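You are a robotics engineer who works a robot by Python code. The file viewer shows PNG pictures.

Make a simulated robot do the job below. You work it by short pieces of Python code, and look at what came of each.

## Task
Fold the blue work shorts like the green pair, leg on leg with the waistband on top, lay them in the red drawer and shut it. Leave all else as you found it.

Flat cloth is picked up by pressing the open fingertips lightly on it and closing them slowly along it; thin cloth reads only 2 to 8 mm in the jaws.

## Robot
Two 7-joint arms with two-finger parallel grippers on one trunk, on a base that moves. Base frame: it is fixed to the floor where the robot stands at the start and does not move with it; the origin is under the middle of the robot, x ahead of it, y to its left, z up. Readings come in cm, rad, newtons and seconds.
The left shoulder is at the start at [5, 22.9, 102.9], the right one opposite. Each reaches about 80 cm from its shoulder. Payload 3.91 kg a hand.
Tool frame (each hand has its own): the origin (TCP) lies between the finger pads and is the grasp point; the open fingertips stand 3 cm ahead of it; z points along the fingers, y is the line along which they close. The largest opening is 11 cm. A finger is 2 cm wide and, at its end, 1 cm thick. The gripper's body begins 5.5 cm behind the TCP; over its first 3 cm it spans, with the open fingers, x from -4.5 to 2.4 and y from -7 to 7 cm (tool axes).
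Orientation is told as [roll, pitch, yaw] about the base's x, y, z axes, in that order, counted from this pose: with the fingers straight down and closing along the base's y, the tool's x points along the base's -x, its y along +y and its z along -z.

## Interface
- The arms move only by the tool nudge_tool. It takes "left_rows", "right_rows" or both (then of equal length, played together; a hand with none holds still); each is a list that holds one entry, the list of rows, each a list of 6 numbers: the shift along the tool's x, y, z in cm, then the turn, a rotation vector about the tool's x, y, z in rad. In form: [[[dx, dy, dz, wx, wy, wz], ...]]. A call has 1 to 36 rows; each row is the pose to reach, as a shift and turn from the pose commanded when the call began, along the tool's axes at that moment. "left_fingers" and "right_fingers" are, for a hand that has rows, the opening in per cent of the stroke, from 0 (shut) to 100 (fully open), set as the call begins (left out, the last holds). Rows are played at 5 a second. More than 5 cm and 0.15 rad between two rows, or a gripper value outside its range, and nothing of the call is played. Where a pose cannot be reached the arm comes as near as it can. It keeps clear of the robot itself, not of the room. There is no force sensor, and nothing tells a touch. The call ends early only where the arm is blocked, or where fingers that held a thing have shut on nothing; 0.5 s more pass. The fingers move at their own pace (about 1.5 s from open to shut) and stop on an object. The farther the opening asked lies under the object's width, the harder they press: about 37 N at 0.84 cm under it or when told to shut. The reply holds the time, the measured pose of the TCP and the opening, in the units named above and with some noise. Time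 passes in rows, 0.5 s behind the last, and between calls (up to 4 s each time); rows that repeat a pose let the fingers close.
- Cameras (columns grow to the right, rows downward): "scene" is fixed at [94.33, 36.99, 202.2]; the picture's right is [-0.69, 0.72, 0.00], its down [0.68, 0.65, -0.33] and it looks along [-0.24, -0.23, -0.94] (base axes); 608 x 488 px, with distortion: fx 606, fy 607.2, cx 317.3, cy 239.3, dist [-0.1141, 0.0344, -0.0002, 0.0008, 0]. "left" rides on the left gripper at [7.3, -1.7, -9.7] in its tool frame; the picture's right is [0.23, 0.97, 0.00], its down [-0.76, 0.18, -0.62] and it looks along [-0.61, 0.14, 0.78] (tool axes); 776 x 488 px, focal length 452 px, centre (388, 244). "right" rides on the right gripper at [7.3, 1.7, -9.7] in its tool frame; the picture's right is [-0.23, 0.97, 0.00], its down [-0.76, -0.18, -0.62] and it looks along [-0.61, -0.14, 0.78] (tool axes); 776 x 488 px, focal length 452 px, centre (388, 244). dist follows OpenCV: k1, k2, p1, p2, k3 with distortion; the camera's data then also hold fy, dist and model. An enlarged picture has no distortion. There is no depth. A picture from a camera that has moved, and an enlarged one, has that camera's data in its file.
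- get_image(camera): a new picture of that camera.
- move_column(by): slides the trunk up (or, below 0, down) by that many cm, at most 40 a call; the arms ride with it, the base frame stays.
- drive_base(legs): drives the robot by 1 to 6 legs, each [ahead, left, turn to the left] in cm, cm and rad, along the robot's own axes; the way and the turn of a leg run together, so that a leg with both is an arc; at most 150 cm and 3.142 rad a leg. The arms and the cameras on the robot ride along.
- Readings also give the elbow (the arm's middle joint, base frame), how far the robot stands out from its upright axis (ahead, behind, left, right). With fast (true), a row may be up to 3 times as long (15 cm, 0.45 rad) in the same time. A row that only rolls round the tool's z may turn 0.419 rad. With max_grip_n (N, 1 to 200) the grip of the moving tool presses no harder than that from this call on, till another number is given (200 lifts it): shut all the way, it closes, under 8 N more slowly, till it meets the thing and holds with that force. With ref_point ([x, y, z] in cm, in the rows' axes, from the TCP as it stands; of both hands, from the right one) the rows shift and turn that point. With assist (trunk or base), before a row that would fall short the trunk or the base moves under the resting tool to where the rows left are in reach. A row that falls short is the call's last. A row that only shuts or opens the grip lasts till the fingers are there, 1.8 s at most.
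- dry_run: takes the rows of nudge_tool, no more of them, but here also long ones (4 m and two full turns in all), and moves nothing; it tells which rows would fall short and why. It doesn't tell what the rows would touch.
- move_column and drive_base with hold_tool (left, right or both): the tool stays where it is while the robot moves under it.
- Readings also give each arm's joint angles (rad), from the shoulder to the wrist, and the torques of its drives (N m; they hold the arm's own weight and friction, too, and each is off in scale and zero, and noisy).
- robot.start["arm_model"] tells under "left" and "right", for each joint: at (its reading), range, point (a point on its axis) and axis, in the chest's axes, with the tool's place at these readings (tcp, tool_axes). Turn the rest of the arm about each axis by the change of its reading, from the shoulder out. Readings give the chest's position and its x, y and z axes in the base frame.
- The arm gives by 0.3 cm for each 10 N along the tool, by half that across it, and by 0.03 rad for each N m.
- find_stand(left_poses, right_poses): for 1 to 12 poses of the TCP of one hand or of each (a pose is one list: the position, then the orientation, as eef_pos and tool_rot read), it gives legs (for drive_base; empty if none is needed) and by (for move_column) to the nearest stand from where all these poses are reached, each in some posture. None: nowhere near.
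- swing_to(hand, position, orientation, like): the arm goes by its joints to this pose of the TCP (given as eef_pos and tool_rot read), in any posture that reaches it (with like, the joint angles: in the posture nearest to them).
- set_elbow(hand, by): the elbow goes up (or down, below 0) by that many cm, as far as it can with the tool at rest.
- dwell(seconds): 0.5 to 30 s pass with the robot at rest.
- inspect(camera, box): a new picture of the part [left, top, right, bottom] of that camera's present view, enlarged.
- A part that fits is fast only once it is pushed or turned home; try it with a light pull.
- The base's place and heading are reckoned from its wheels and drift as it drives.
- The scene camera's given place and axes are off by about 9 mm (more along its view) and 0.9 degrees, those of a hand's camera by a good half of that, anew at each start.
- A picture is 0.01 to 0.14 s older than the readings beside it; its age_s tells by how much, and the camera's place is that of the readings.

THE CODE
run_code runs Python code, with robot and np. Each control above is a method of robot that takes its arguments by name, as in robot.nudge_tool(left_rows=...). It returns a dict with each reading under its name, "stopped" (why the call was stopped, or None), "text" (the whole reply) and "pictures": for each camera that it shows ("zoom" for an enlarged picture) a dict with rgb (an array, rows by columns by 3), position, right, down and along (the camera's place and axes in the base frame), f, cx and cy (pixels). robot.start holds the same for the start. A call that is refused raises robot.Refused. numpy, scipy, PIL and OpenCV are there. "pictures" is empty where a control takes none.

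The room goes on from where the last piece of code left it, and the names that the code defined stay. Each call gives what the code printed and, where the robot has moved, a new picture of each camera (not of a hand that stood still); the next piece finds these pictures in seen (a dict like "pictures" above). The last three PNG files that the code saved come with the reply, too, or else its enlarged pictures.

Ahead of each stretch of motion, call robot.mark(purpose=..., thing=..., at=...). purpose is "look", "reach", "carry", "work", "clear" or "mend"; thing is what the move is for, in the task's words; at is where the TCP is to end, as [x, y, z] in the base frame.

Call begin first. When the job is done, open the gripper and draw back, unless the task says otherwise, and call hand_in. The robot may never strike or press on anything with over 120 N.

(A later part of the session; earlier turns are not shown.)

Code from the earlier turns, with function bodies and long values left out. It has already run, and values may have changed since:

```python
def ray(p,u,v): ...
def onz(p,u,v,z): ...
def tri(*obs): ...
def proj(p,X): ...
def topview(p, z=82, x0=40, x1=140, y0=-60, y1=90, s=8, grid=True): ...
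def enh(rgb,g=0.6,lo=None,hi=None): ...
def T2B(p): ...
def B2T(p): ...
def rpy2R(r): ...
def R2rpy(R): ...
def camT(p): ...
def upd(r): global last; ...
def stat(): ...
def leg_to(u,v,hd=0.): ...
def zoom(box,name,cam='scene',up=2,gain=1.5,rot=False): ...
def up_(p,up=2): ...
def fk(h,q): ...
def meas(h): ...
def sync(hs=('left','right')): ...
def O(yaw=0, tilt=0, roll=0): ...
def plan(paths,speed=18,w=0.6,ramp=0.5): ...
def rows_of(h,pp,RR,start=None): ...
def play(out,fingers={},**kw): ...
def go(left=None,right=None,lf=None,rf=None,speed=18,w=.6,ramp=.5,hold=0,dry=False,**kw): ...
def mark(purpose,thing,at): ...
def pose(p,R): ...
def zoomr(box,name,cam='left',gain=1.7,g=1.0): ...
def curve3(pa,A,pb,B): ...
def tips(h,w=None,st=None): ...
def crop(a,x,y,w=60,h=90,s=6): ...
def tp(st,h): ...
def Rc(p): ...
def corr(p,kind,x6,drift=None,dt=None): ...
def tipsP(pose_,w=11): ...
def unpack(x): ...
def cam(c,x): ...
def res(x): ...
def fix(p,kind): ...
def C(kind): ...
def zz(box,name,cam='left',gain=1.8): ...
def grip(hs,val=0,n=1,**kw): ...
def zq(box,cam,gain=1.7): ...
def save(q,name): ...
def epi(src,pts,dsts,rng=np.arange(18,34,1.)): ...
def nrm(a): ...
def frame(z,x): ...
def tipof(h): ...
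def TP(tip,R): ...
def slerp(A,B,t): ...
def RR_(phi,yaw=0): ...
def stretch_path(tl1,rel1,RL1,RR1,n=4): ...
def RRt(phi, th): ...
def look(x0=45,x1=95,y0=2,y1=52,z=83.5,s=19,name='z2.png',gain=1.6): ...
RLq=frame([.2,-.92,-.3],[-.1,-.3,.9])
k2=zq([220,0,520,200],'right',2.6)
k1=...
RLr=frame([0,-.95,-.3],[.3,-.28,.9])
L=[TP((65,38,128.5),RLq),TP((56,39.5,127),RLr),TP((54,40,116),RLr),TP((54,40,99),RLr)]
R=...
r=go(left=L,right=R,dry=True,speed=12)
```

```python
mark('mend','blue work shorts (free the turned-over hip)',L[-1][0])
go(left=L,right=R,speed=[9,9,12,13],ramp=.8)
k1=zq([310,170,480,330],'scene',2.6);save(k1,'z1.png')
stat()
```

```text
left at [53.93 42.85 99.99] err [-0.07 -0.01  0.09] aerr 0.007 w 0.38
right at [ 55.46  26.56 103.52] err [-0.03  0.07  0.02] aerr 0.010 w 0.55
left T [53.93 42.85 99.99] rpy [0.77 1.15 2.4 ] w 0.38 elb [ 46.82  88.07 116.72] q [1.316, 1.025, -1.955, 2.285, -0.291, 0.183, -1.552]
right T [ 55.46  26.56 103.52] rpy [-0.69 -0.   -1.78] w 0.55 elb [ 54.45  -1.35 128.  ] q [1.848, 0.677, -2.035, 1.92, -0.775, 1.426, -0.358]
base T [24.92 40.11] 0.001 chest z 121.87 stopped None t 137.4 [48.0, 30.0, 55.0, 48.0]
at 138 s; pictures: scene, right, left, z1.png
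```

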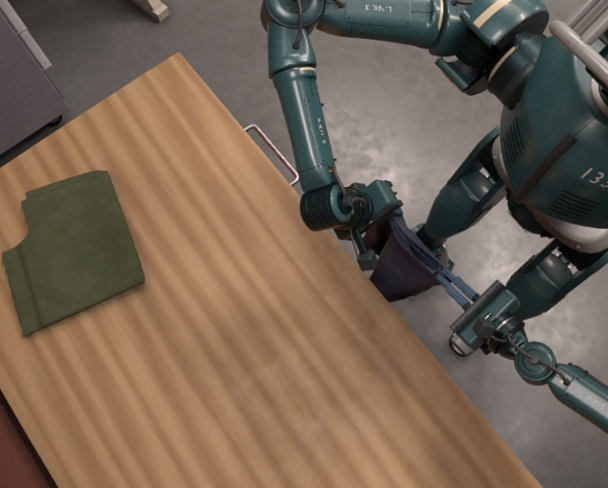

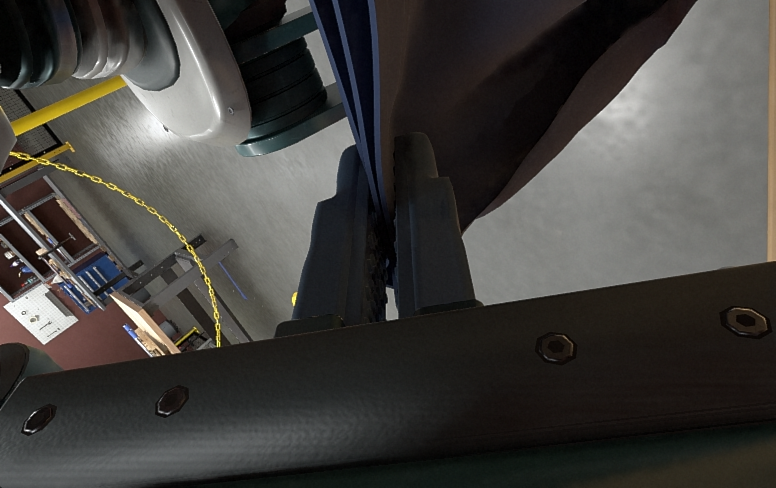

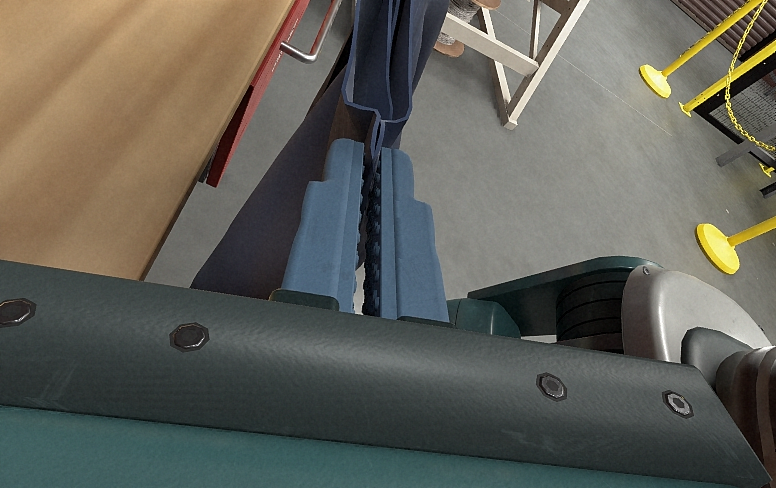

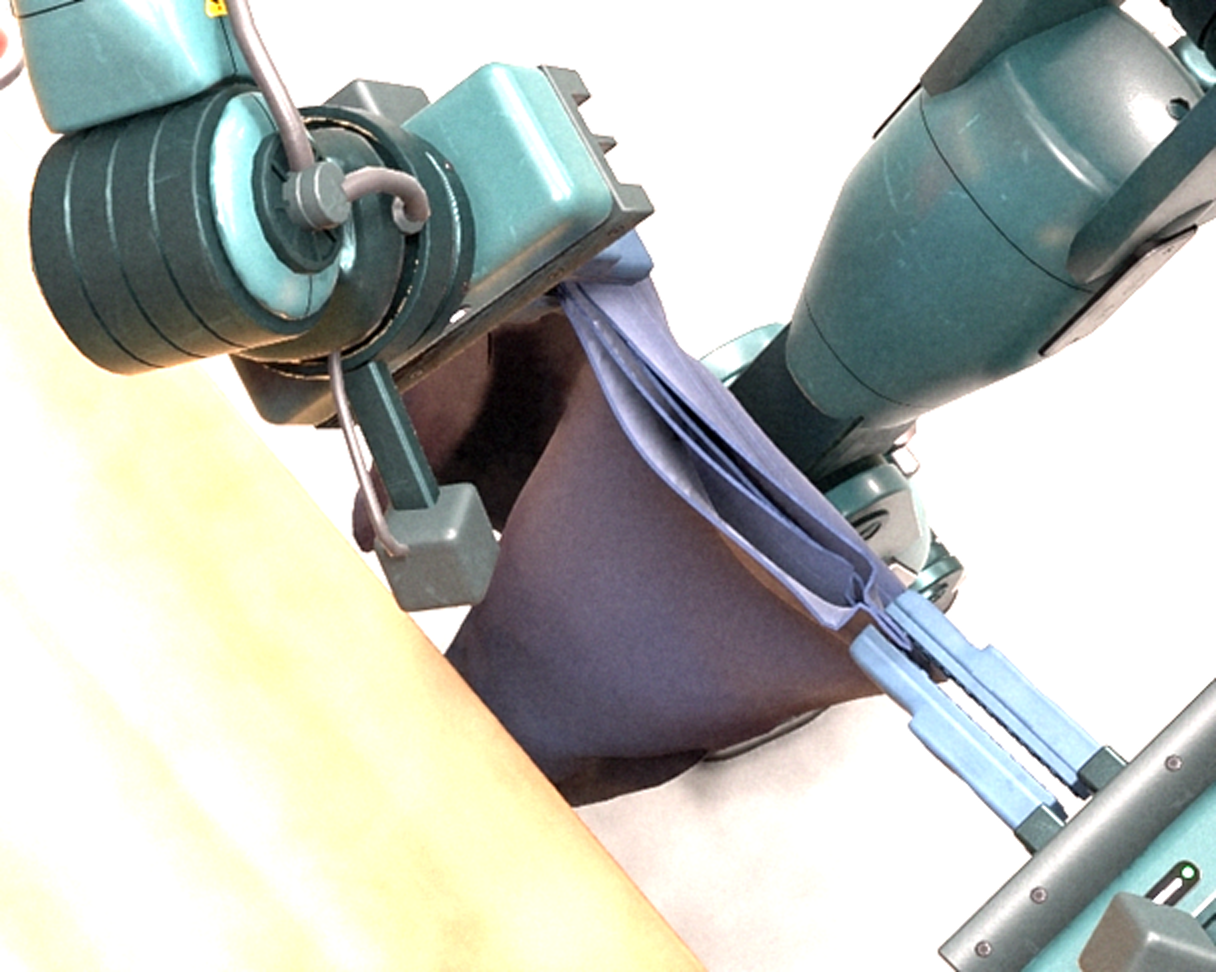

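```python
k2=zq([370,0,776,255],'right',4.0);save(k2,'z2.png')
k3=zq([150,0,480,310],'left',2.6);save(k3,'z3.png')
k1=zq([345,205,425,300],'scene',3.5);save(k1,'z1.png')
```

```text
at 143 s; pictures: z2.png, z3.png, z1.png
```

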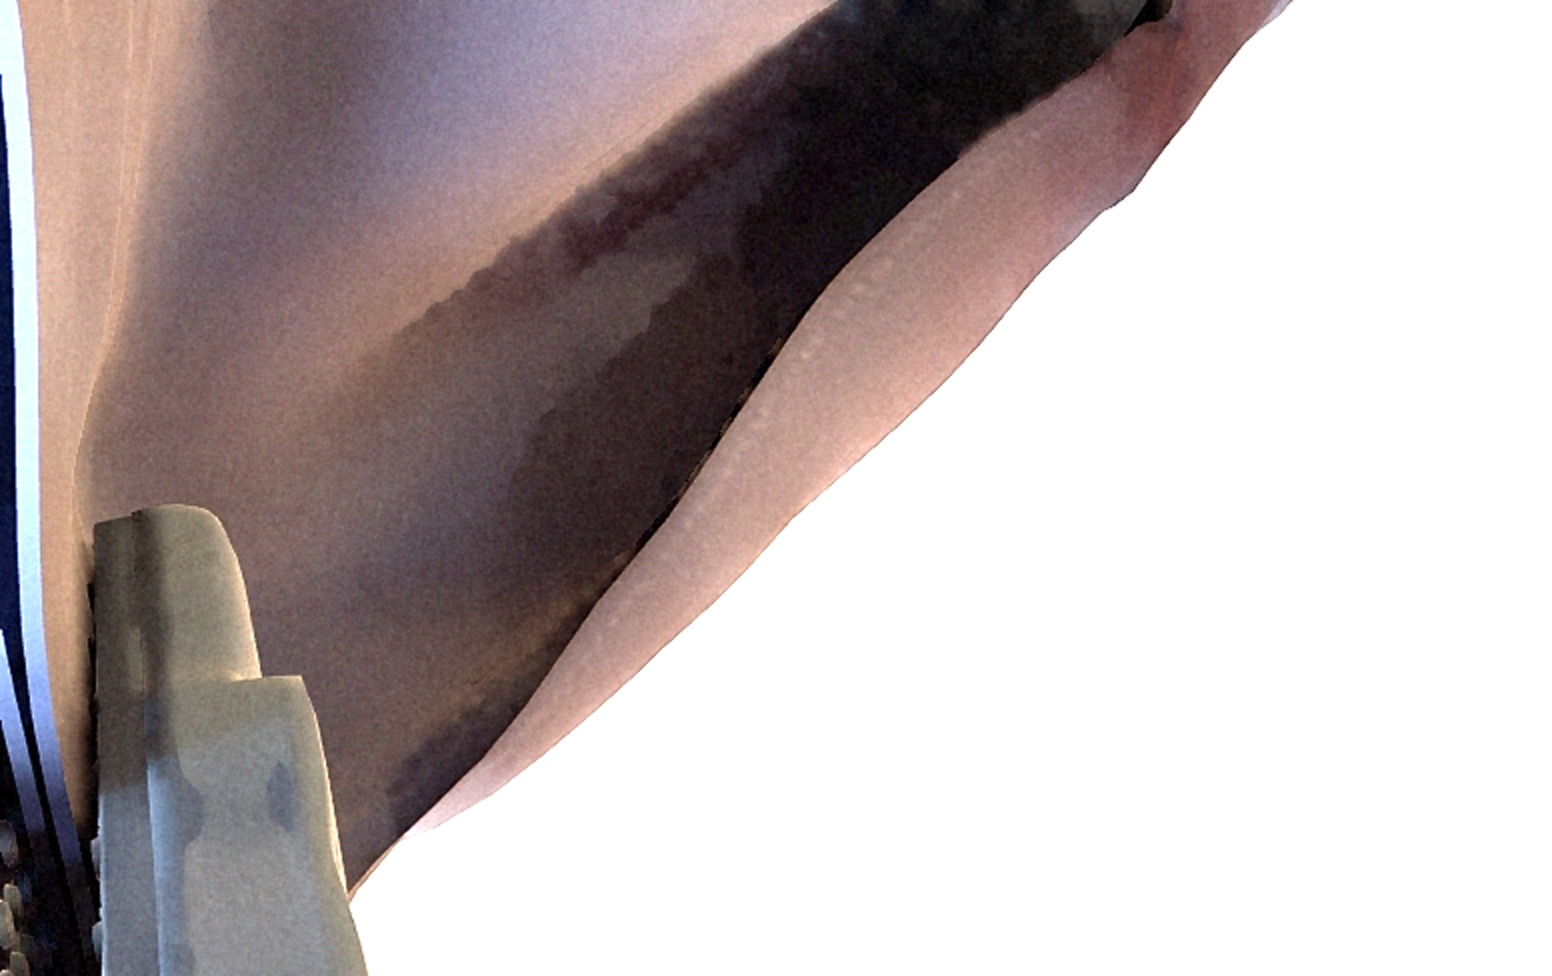

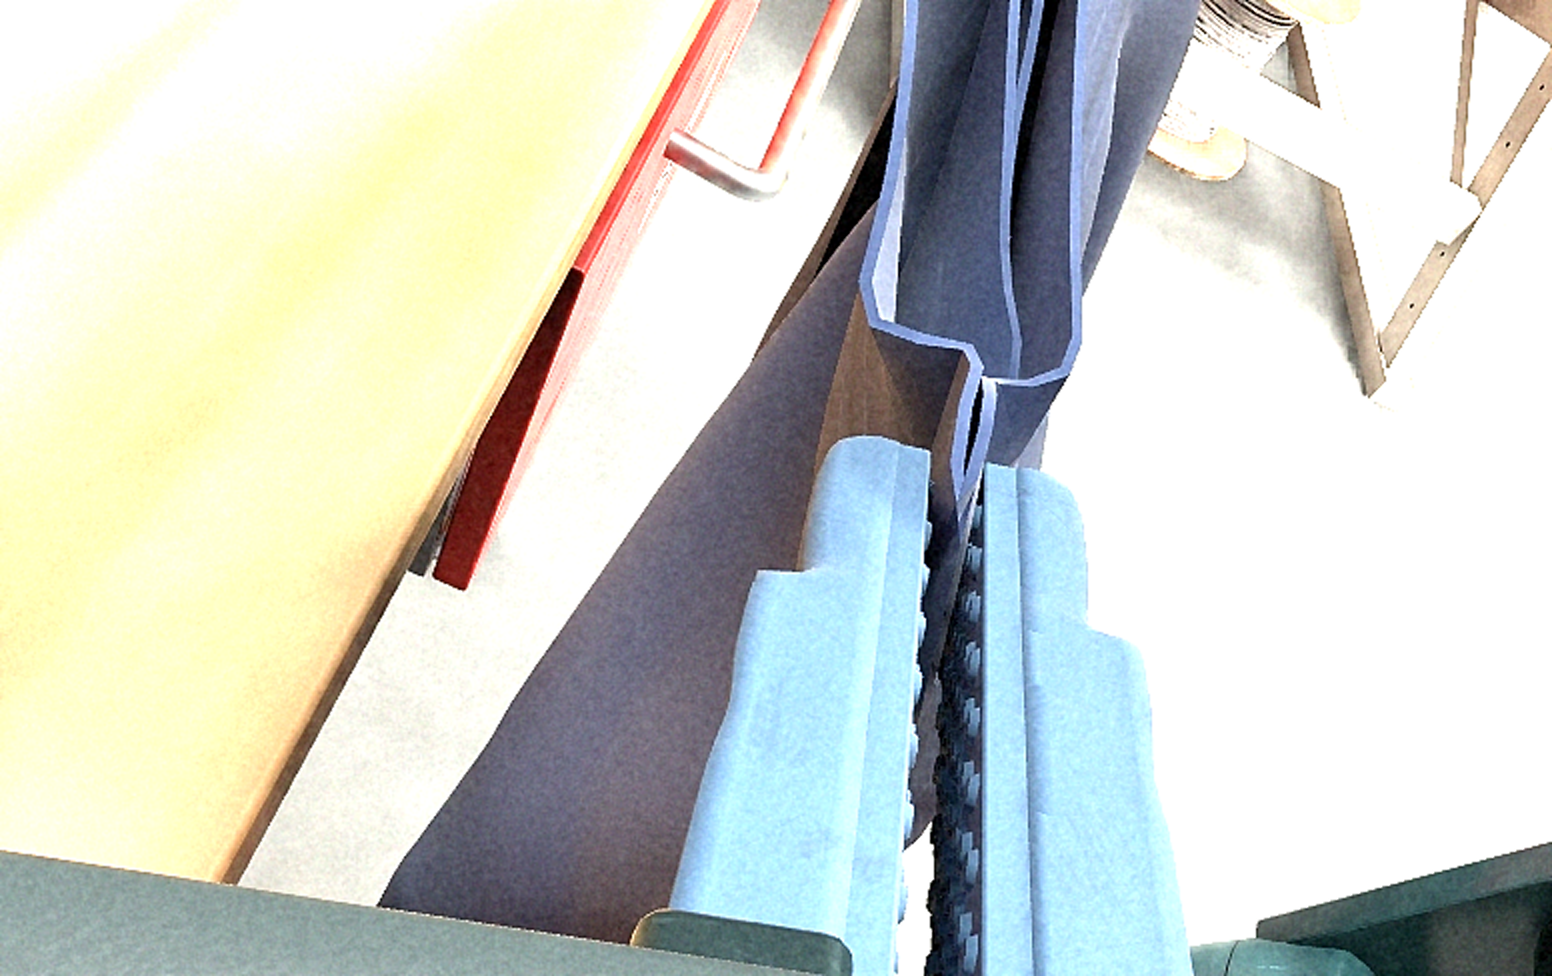

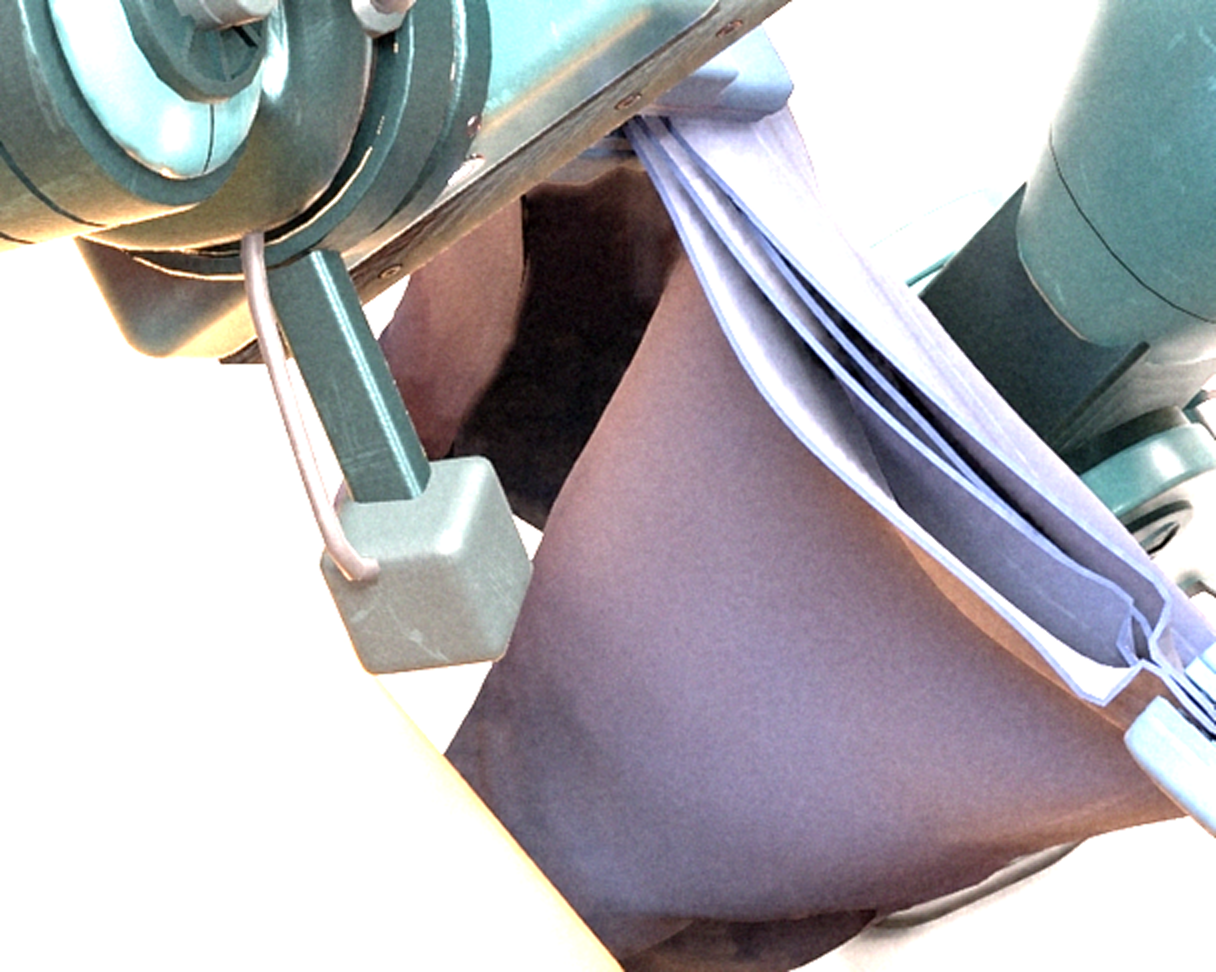

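```python
RLs=frame([.05,-.87,-.48],[.2,-.45,.87]);RLt=frame([.2,-.88,-.42],[.2,-.38,.9])
L=[TP((54,33,90),RLs),TP((59,32.5,86),RLs),TP((64.5,36.5,85.8),RLs),TP((71,41.5,85.8),RLs),TP((78,44,86.3),RLt)]
R=[TP((53.8,19.9,92),RR_(-42,-10)),TP((59.6,19.3,86.6),RR_(-45,-8)),TP((65.7,23.2,85.2),RR_(-38,-5)),TP((72.5,28.2,85),RR_(-20,0)),TP((79.5,30.7,85.3),RR_(-2,0))]
r=go(left=L,right=R,dry=True,speed=8)
```

```text
dry 29 every row is in reach
at 143 s; pictures: scene
```

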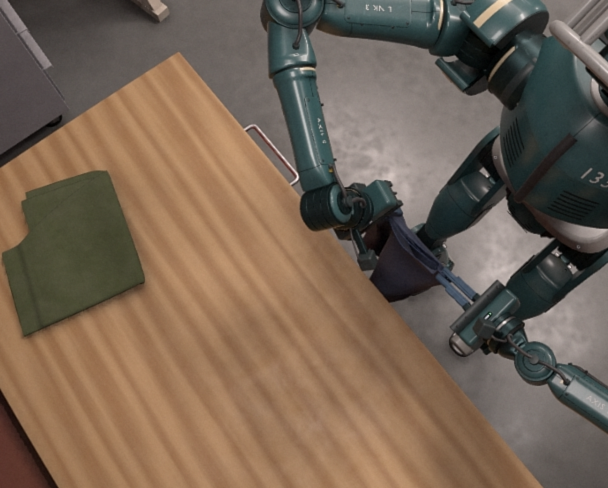

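```python
mark('mend','blue work shorts (smooth over the table edge)',L[-1][0])
go(left=L[:4],right=R[:4],speed=[10,8,7,7],ramp=.6)
k1=zq([290,215,460,375],'scene',2.0);save(k1,'z1.png')
k2=zq([0,0,776,400],'right',2.5);save(k2,'z2.png')
stat()
```

```text
left at [70.85 44.18 87.28] err [-0.    0.05  0.03] aerr 0.004 w 0.38
right at [73.45 28.23 87.89] err [-0.08  0.03  0.07] aerr 0.007 w 0.55
left T [70.85 44.18 87.28] rpy [0.31 1.04 1.99] w 0.38 elb [ 53.92  80.11 113.01] q [1.246, 0.663, -1.934, 1.494, -0.26, 0.487, -1.676]
right T [73.45 28.23 87.89] rpy [-0.35  0.   -1.57] w 0.55 elb [ 60.15  10.3  119.5 ] q [1.525, 0.264, -2.087, 1.112, -1.098, 1.337, -0.855]
base T [24.92 40.11] 0.001 chest z 121.79 stopped None t 148.6 [61.0, 30.0, 48.0, 37.0]
at 150 s; pictures: scene, right, left, z1.png, z2.png
```

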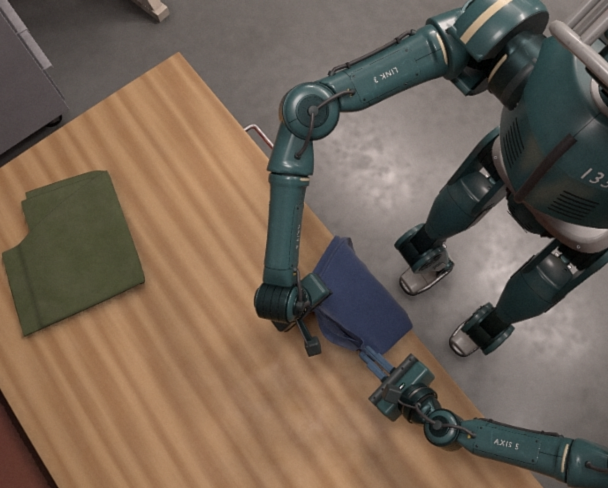

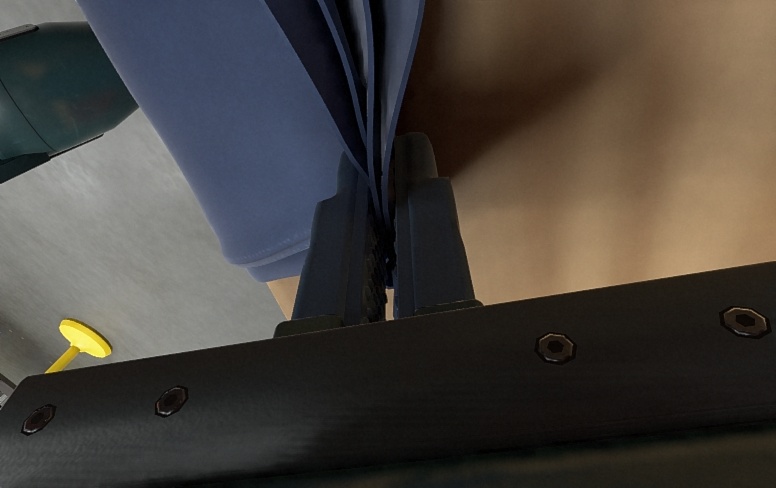

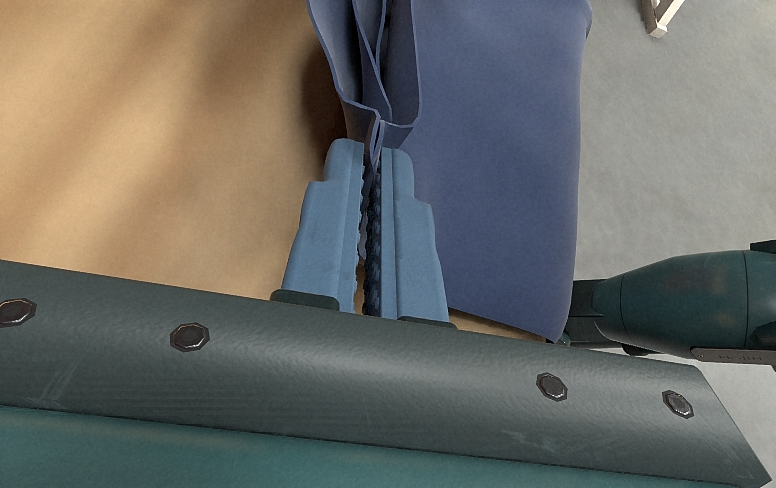

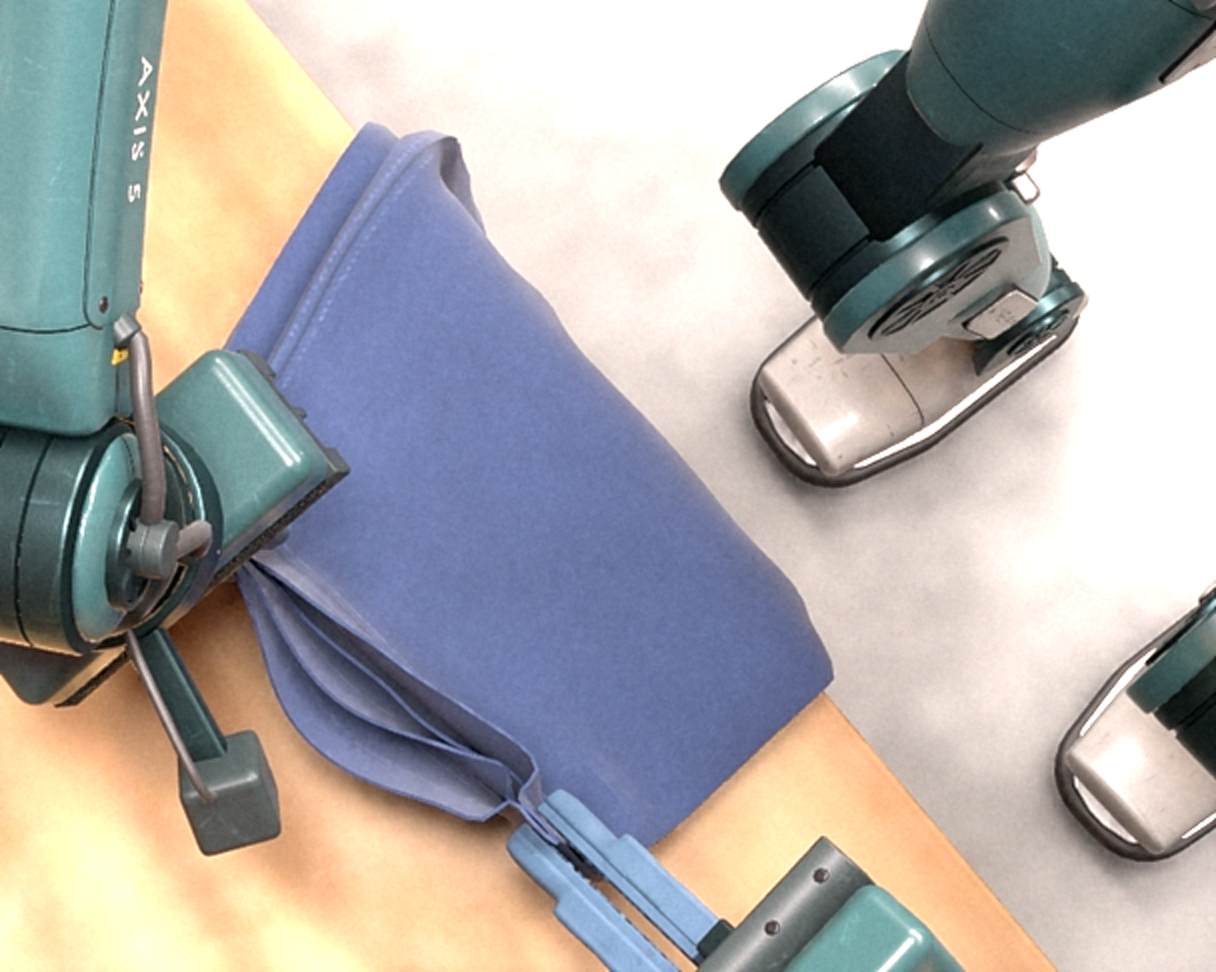

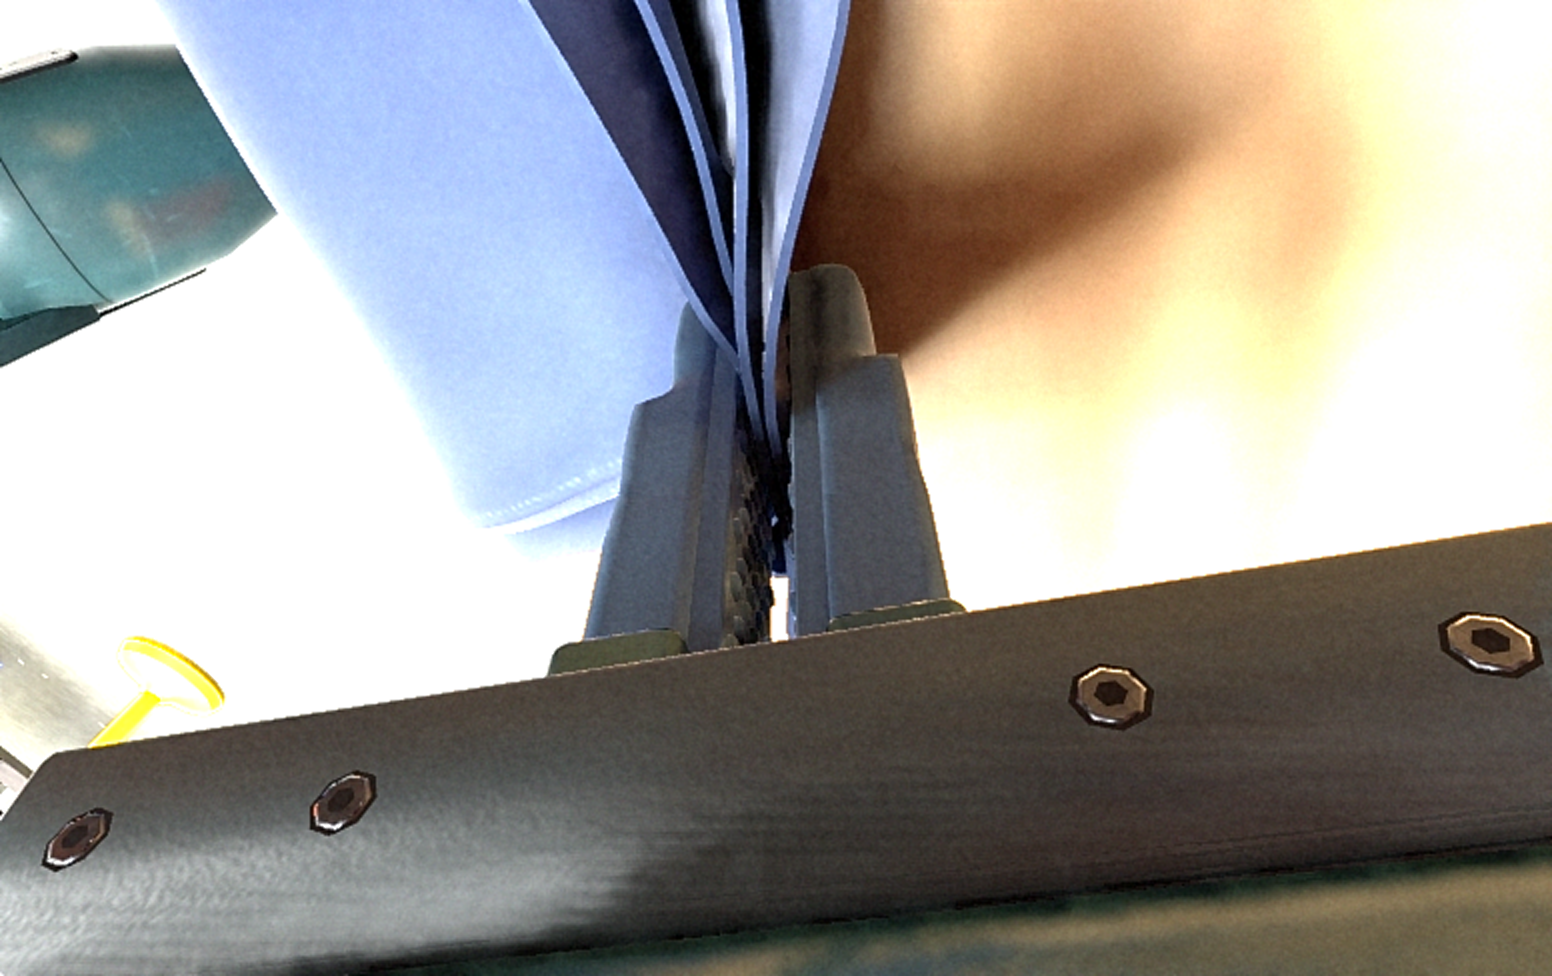

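```python
k1=zq([300,228,380,292],'scene',2.2);save(k1,'z1.png')
k2=zq([190,200,330,310],'right',1.6);save(k2,'z2.png')
c=look(x0=45,x1=85,y0=8,y1=52,z=82.5,s=22,name='z3.png')
```

```text
at 150 s; pictures: z1.png, z2.png, z3.png
```

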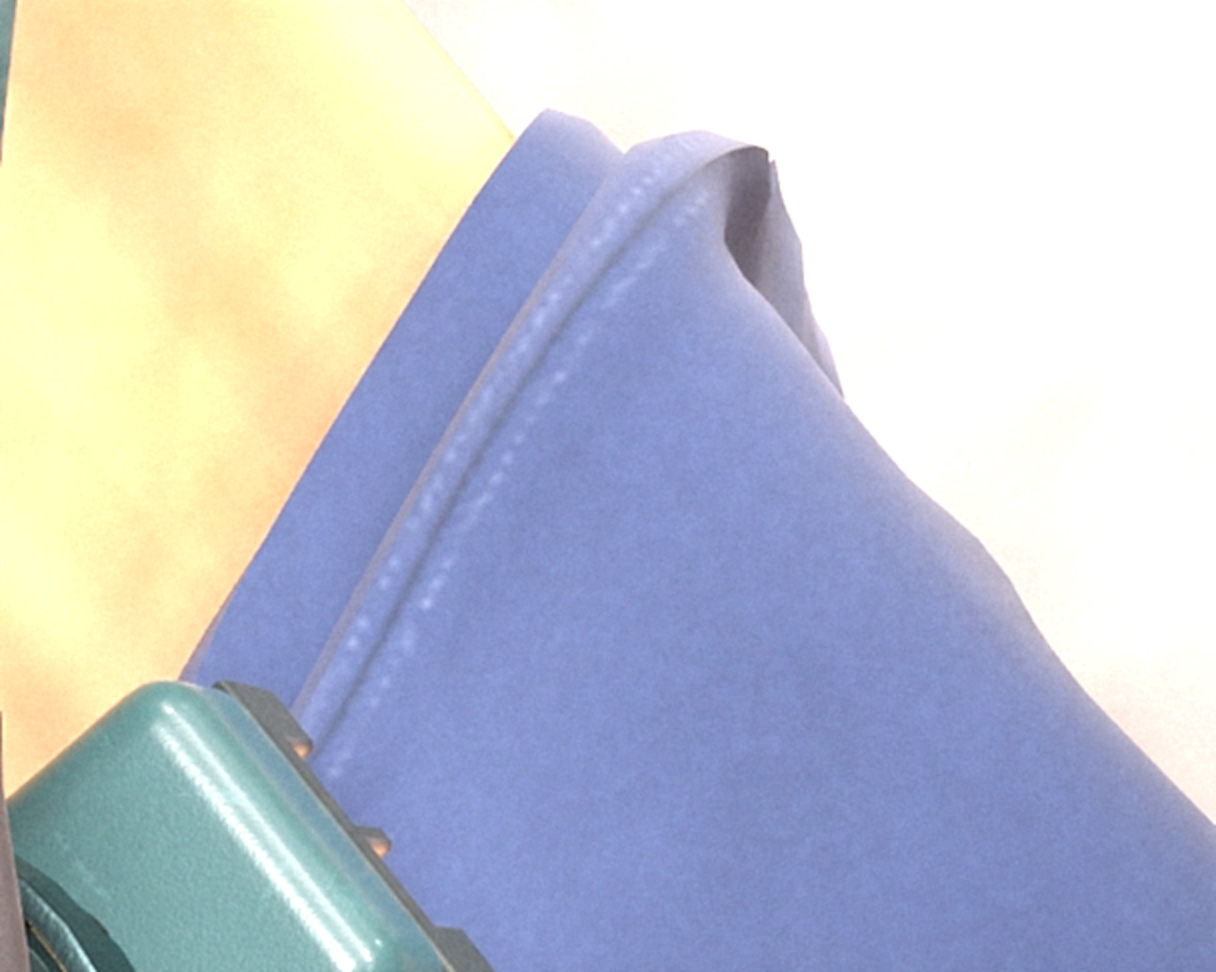

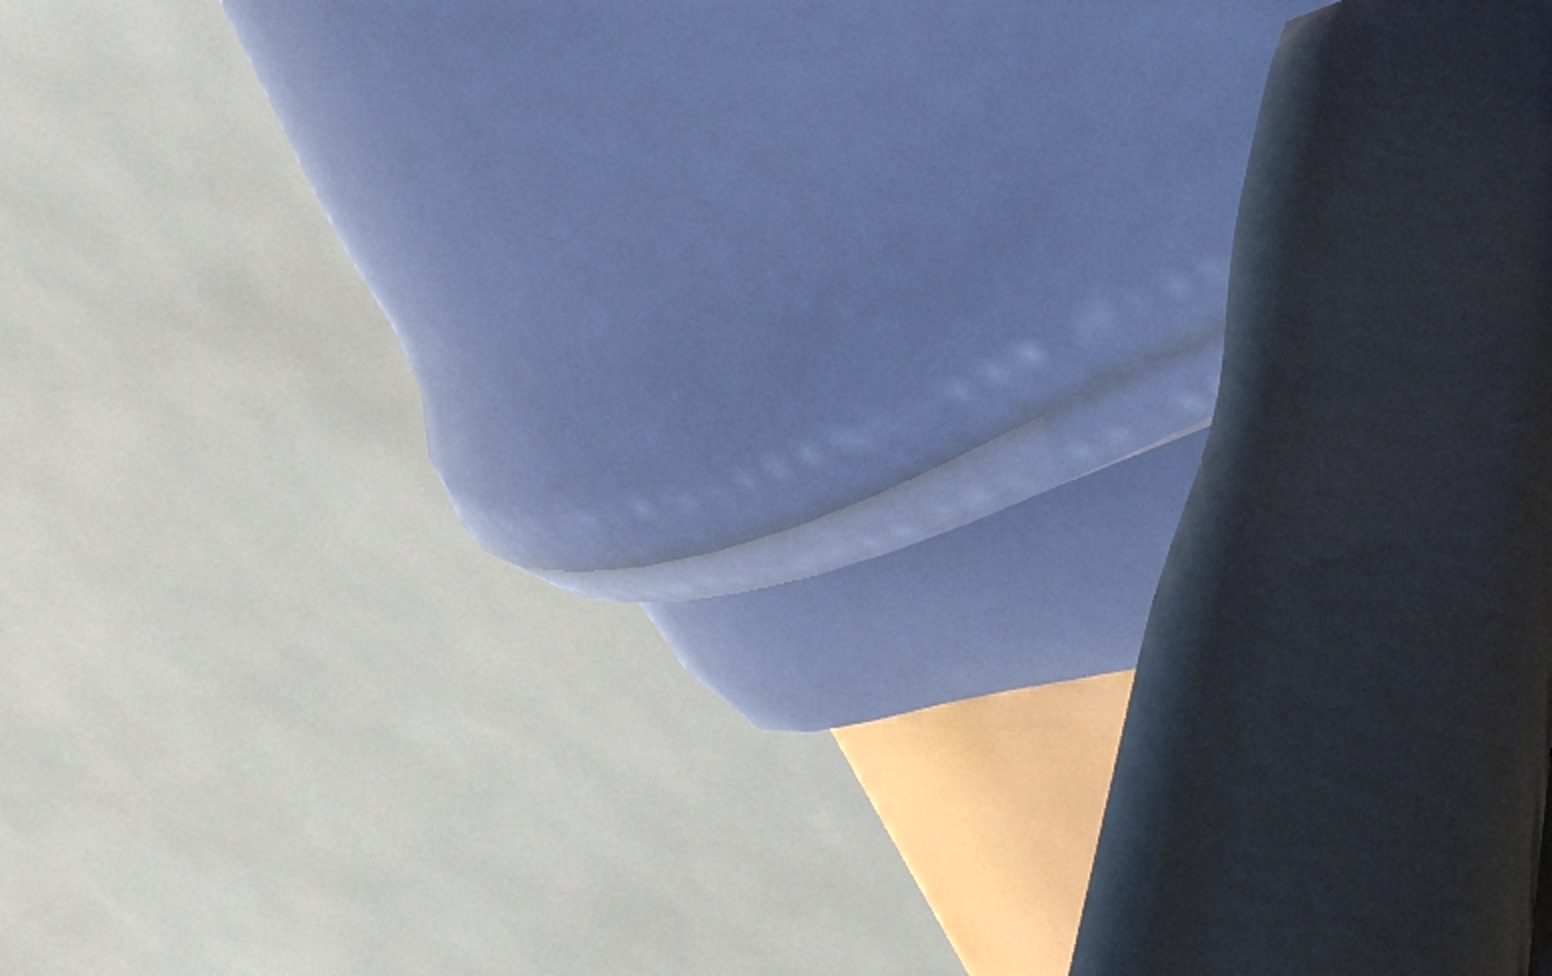

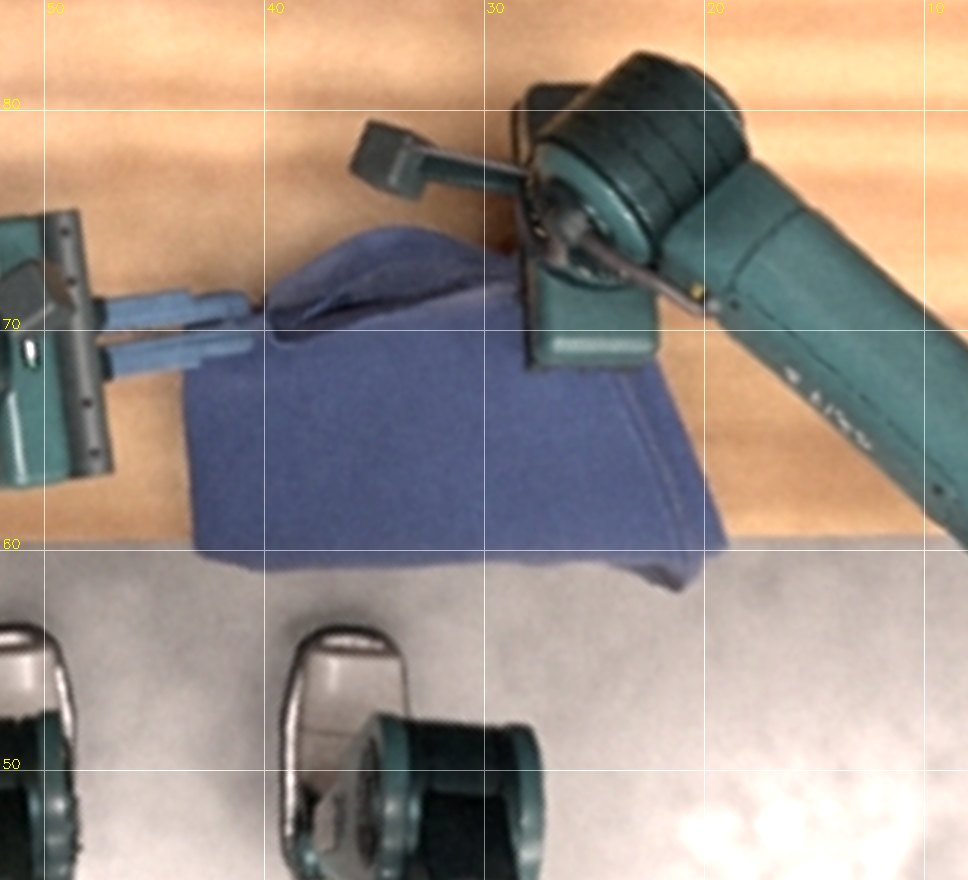

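```python
go(left=L[4:],right=R[4:],speed=7,ramp=.5)
c=look(x0=45,x1=90,y0=8,y1=52,z=82.5,s=22,name='z3.png')
k1=zq([290,228,400,316],'scene',2.2);save(k1,'z1.png')
```

```text
left at [77.34 46.71 87.59] err [-0.05  0.06  0.02] aerr 0.004 w 0.38
right at [79.5  30.67 88.4 ] err [-0.1  -0.03  0.1 ] aerr 0.006 w 0.55
at 152 s; pictures: scene, right, left, z3.png, z1.png
```

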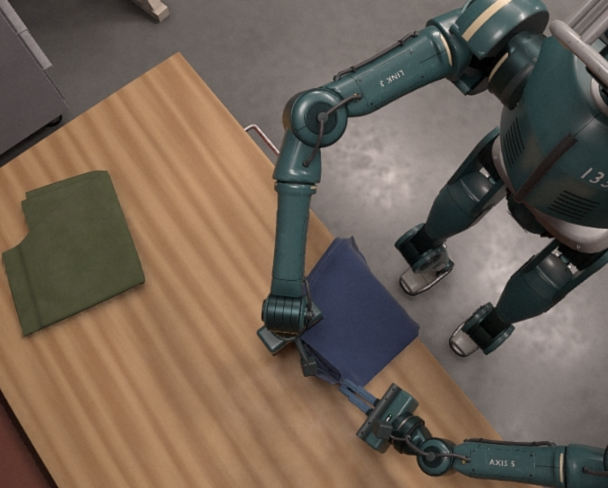

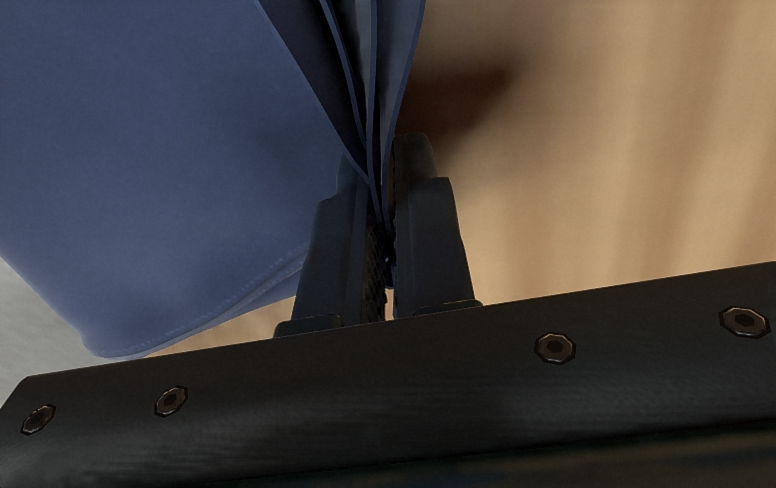

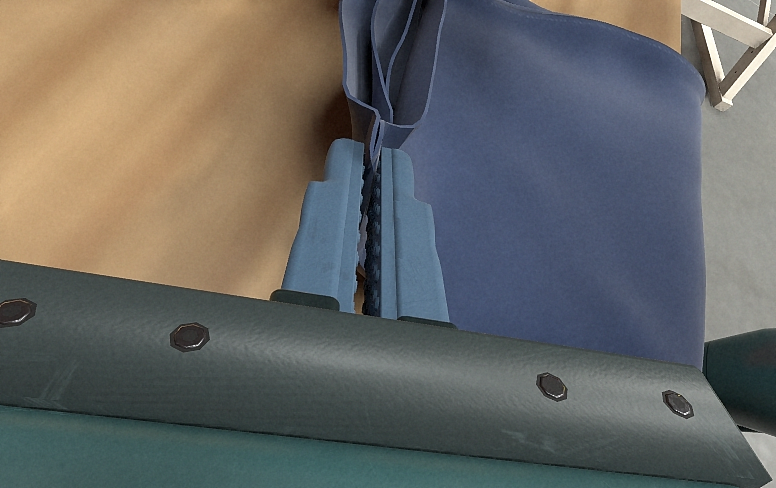

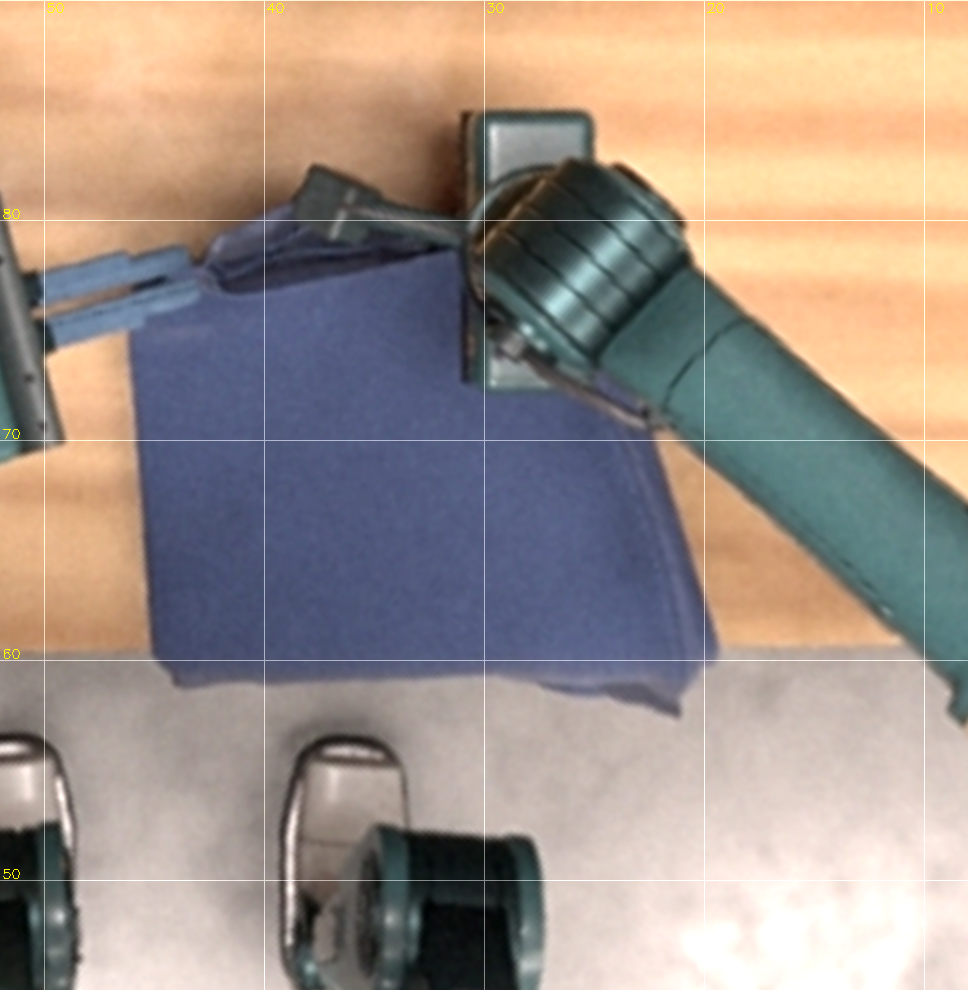

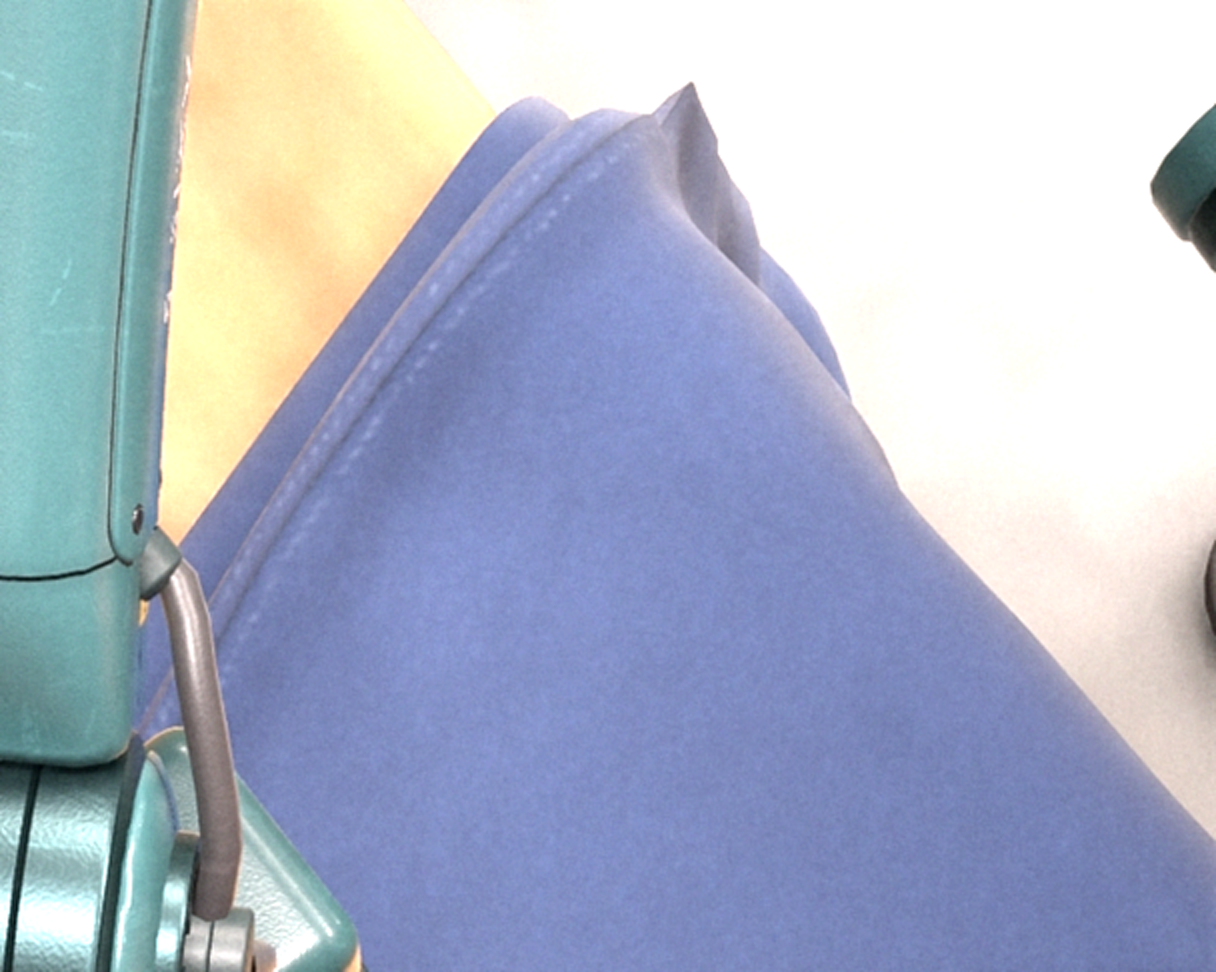

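```python
tl,tr=tipof('left'),tipof('right')
L=[TP(tl+[2.5,5,0],frame([.3,-.86,-.42],[.25,-.35,.9]))];R=[TP(tr+[2.5,5,-.2],RR_(10))]
r=go(left=L,right=R,dry=True)
if 'every row' in r['text']:
    go(left=L,right=R,speed=6,ramp=.5)
    c=look(x0=45,x1=90,y0=12,y1=56,z=82.5,s=22,name='z3.png')
    k1=zq([290,240,410,336],'scene',2.2);save(k1,'z1.png')
```

```text
dry 4 every row is in reach
left at [79.61 51.59 87.63] err [0.01 0.02 0.07] aerr 0.003 w 0.38
right at [81.43 35.68 88.23] err [-0.05 -0.02  0.18] aerr 0.004 w 0.55
at 155 s; pictures: scene, right, left, z3.png, z1.png
```

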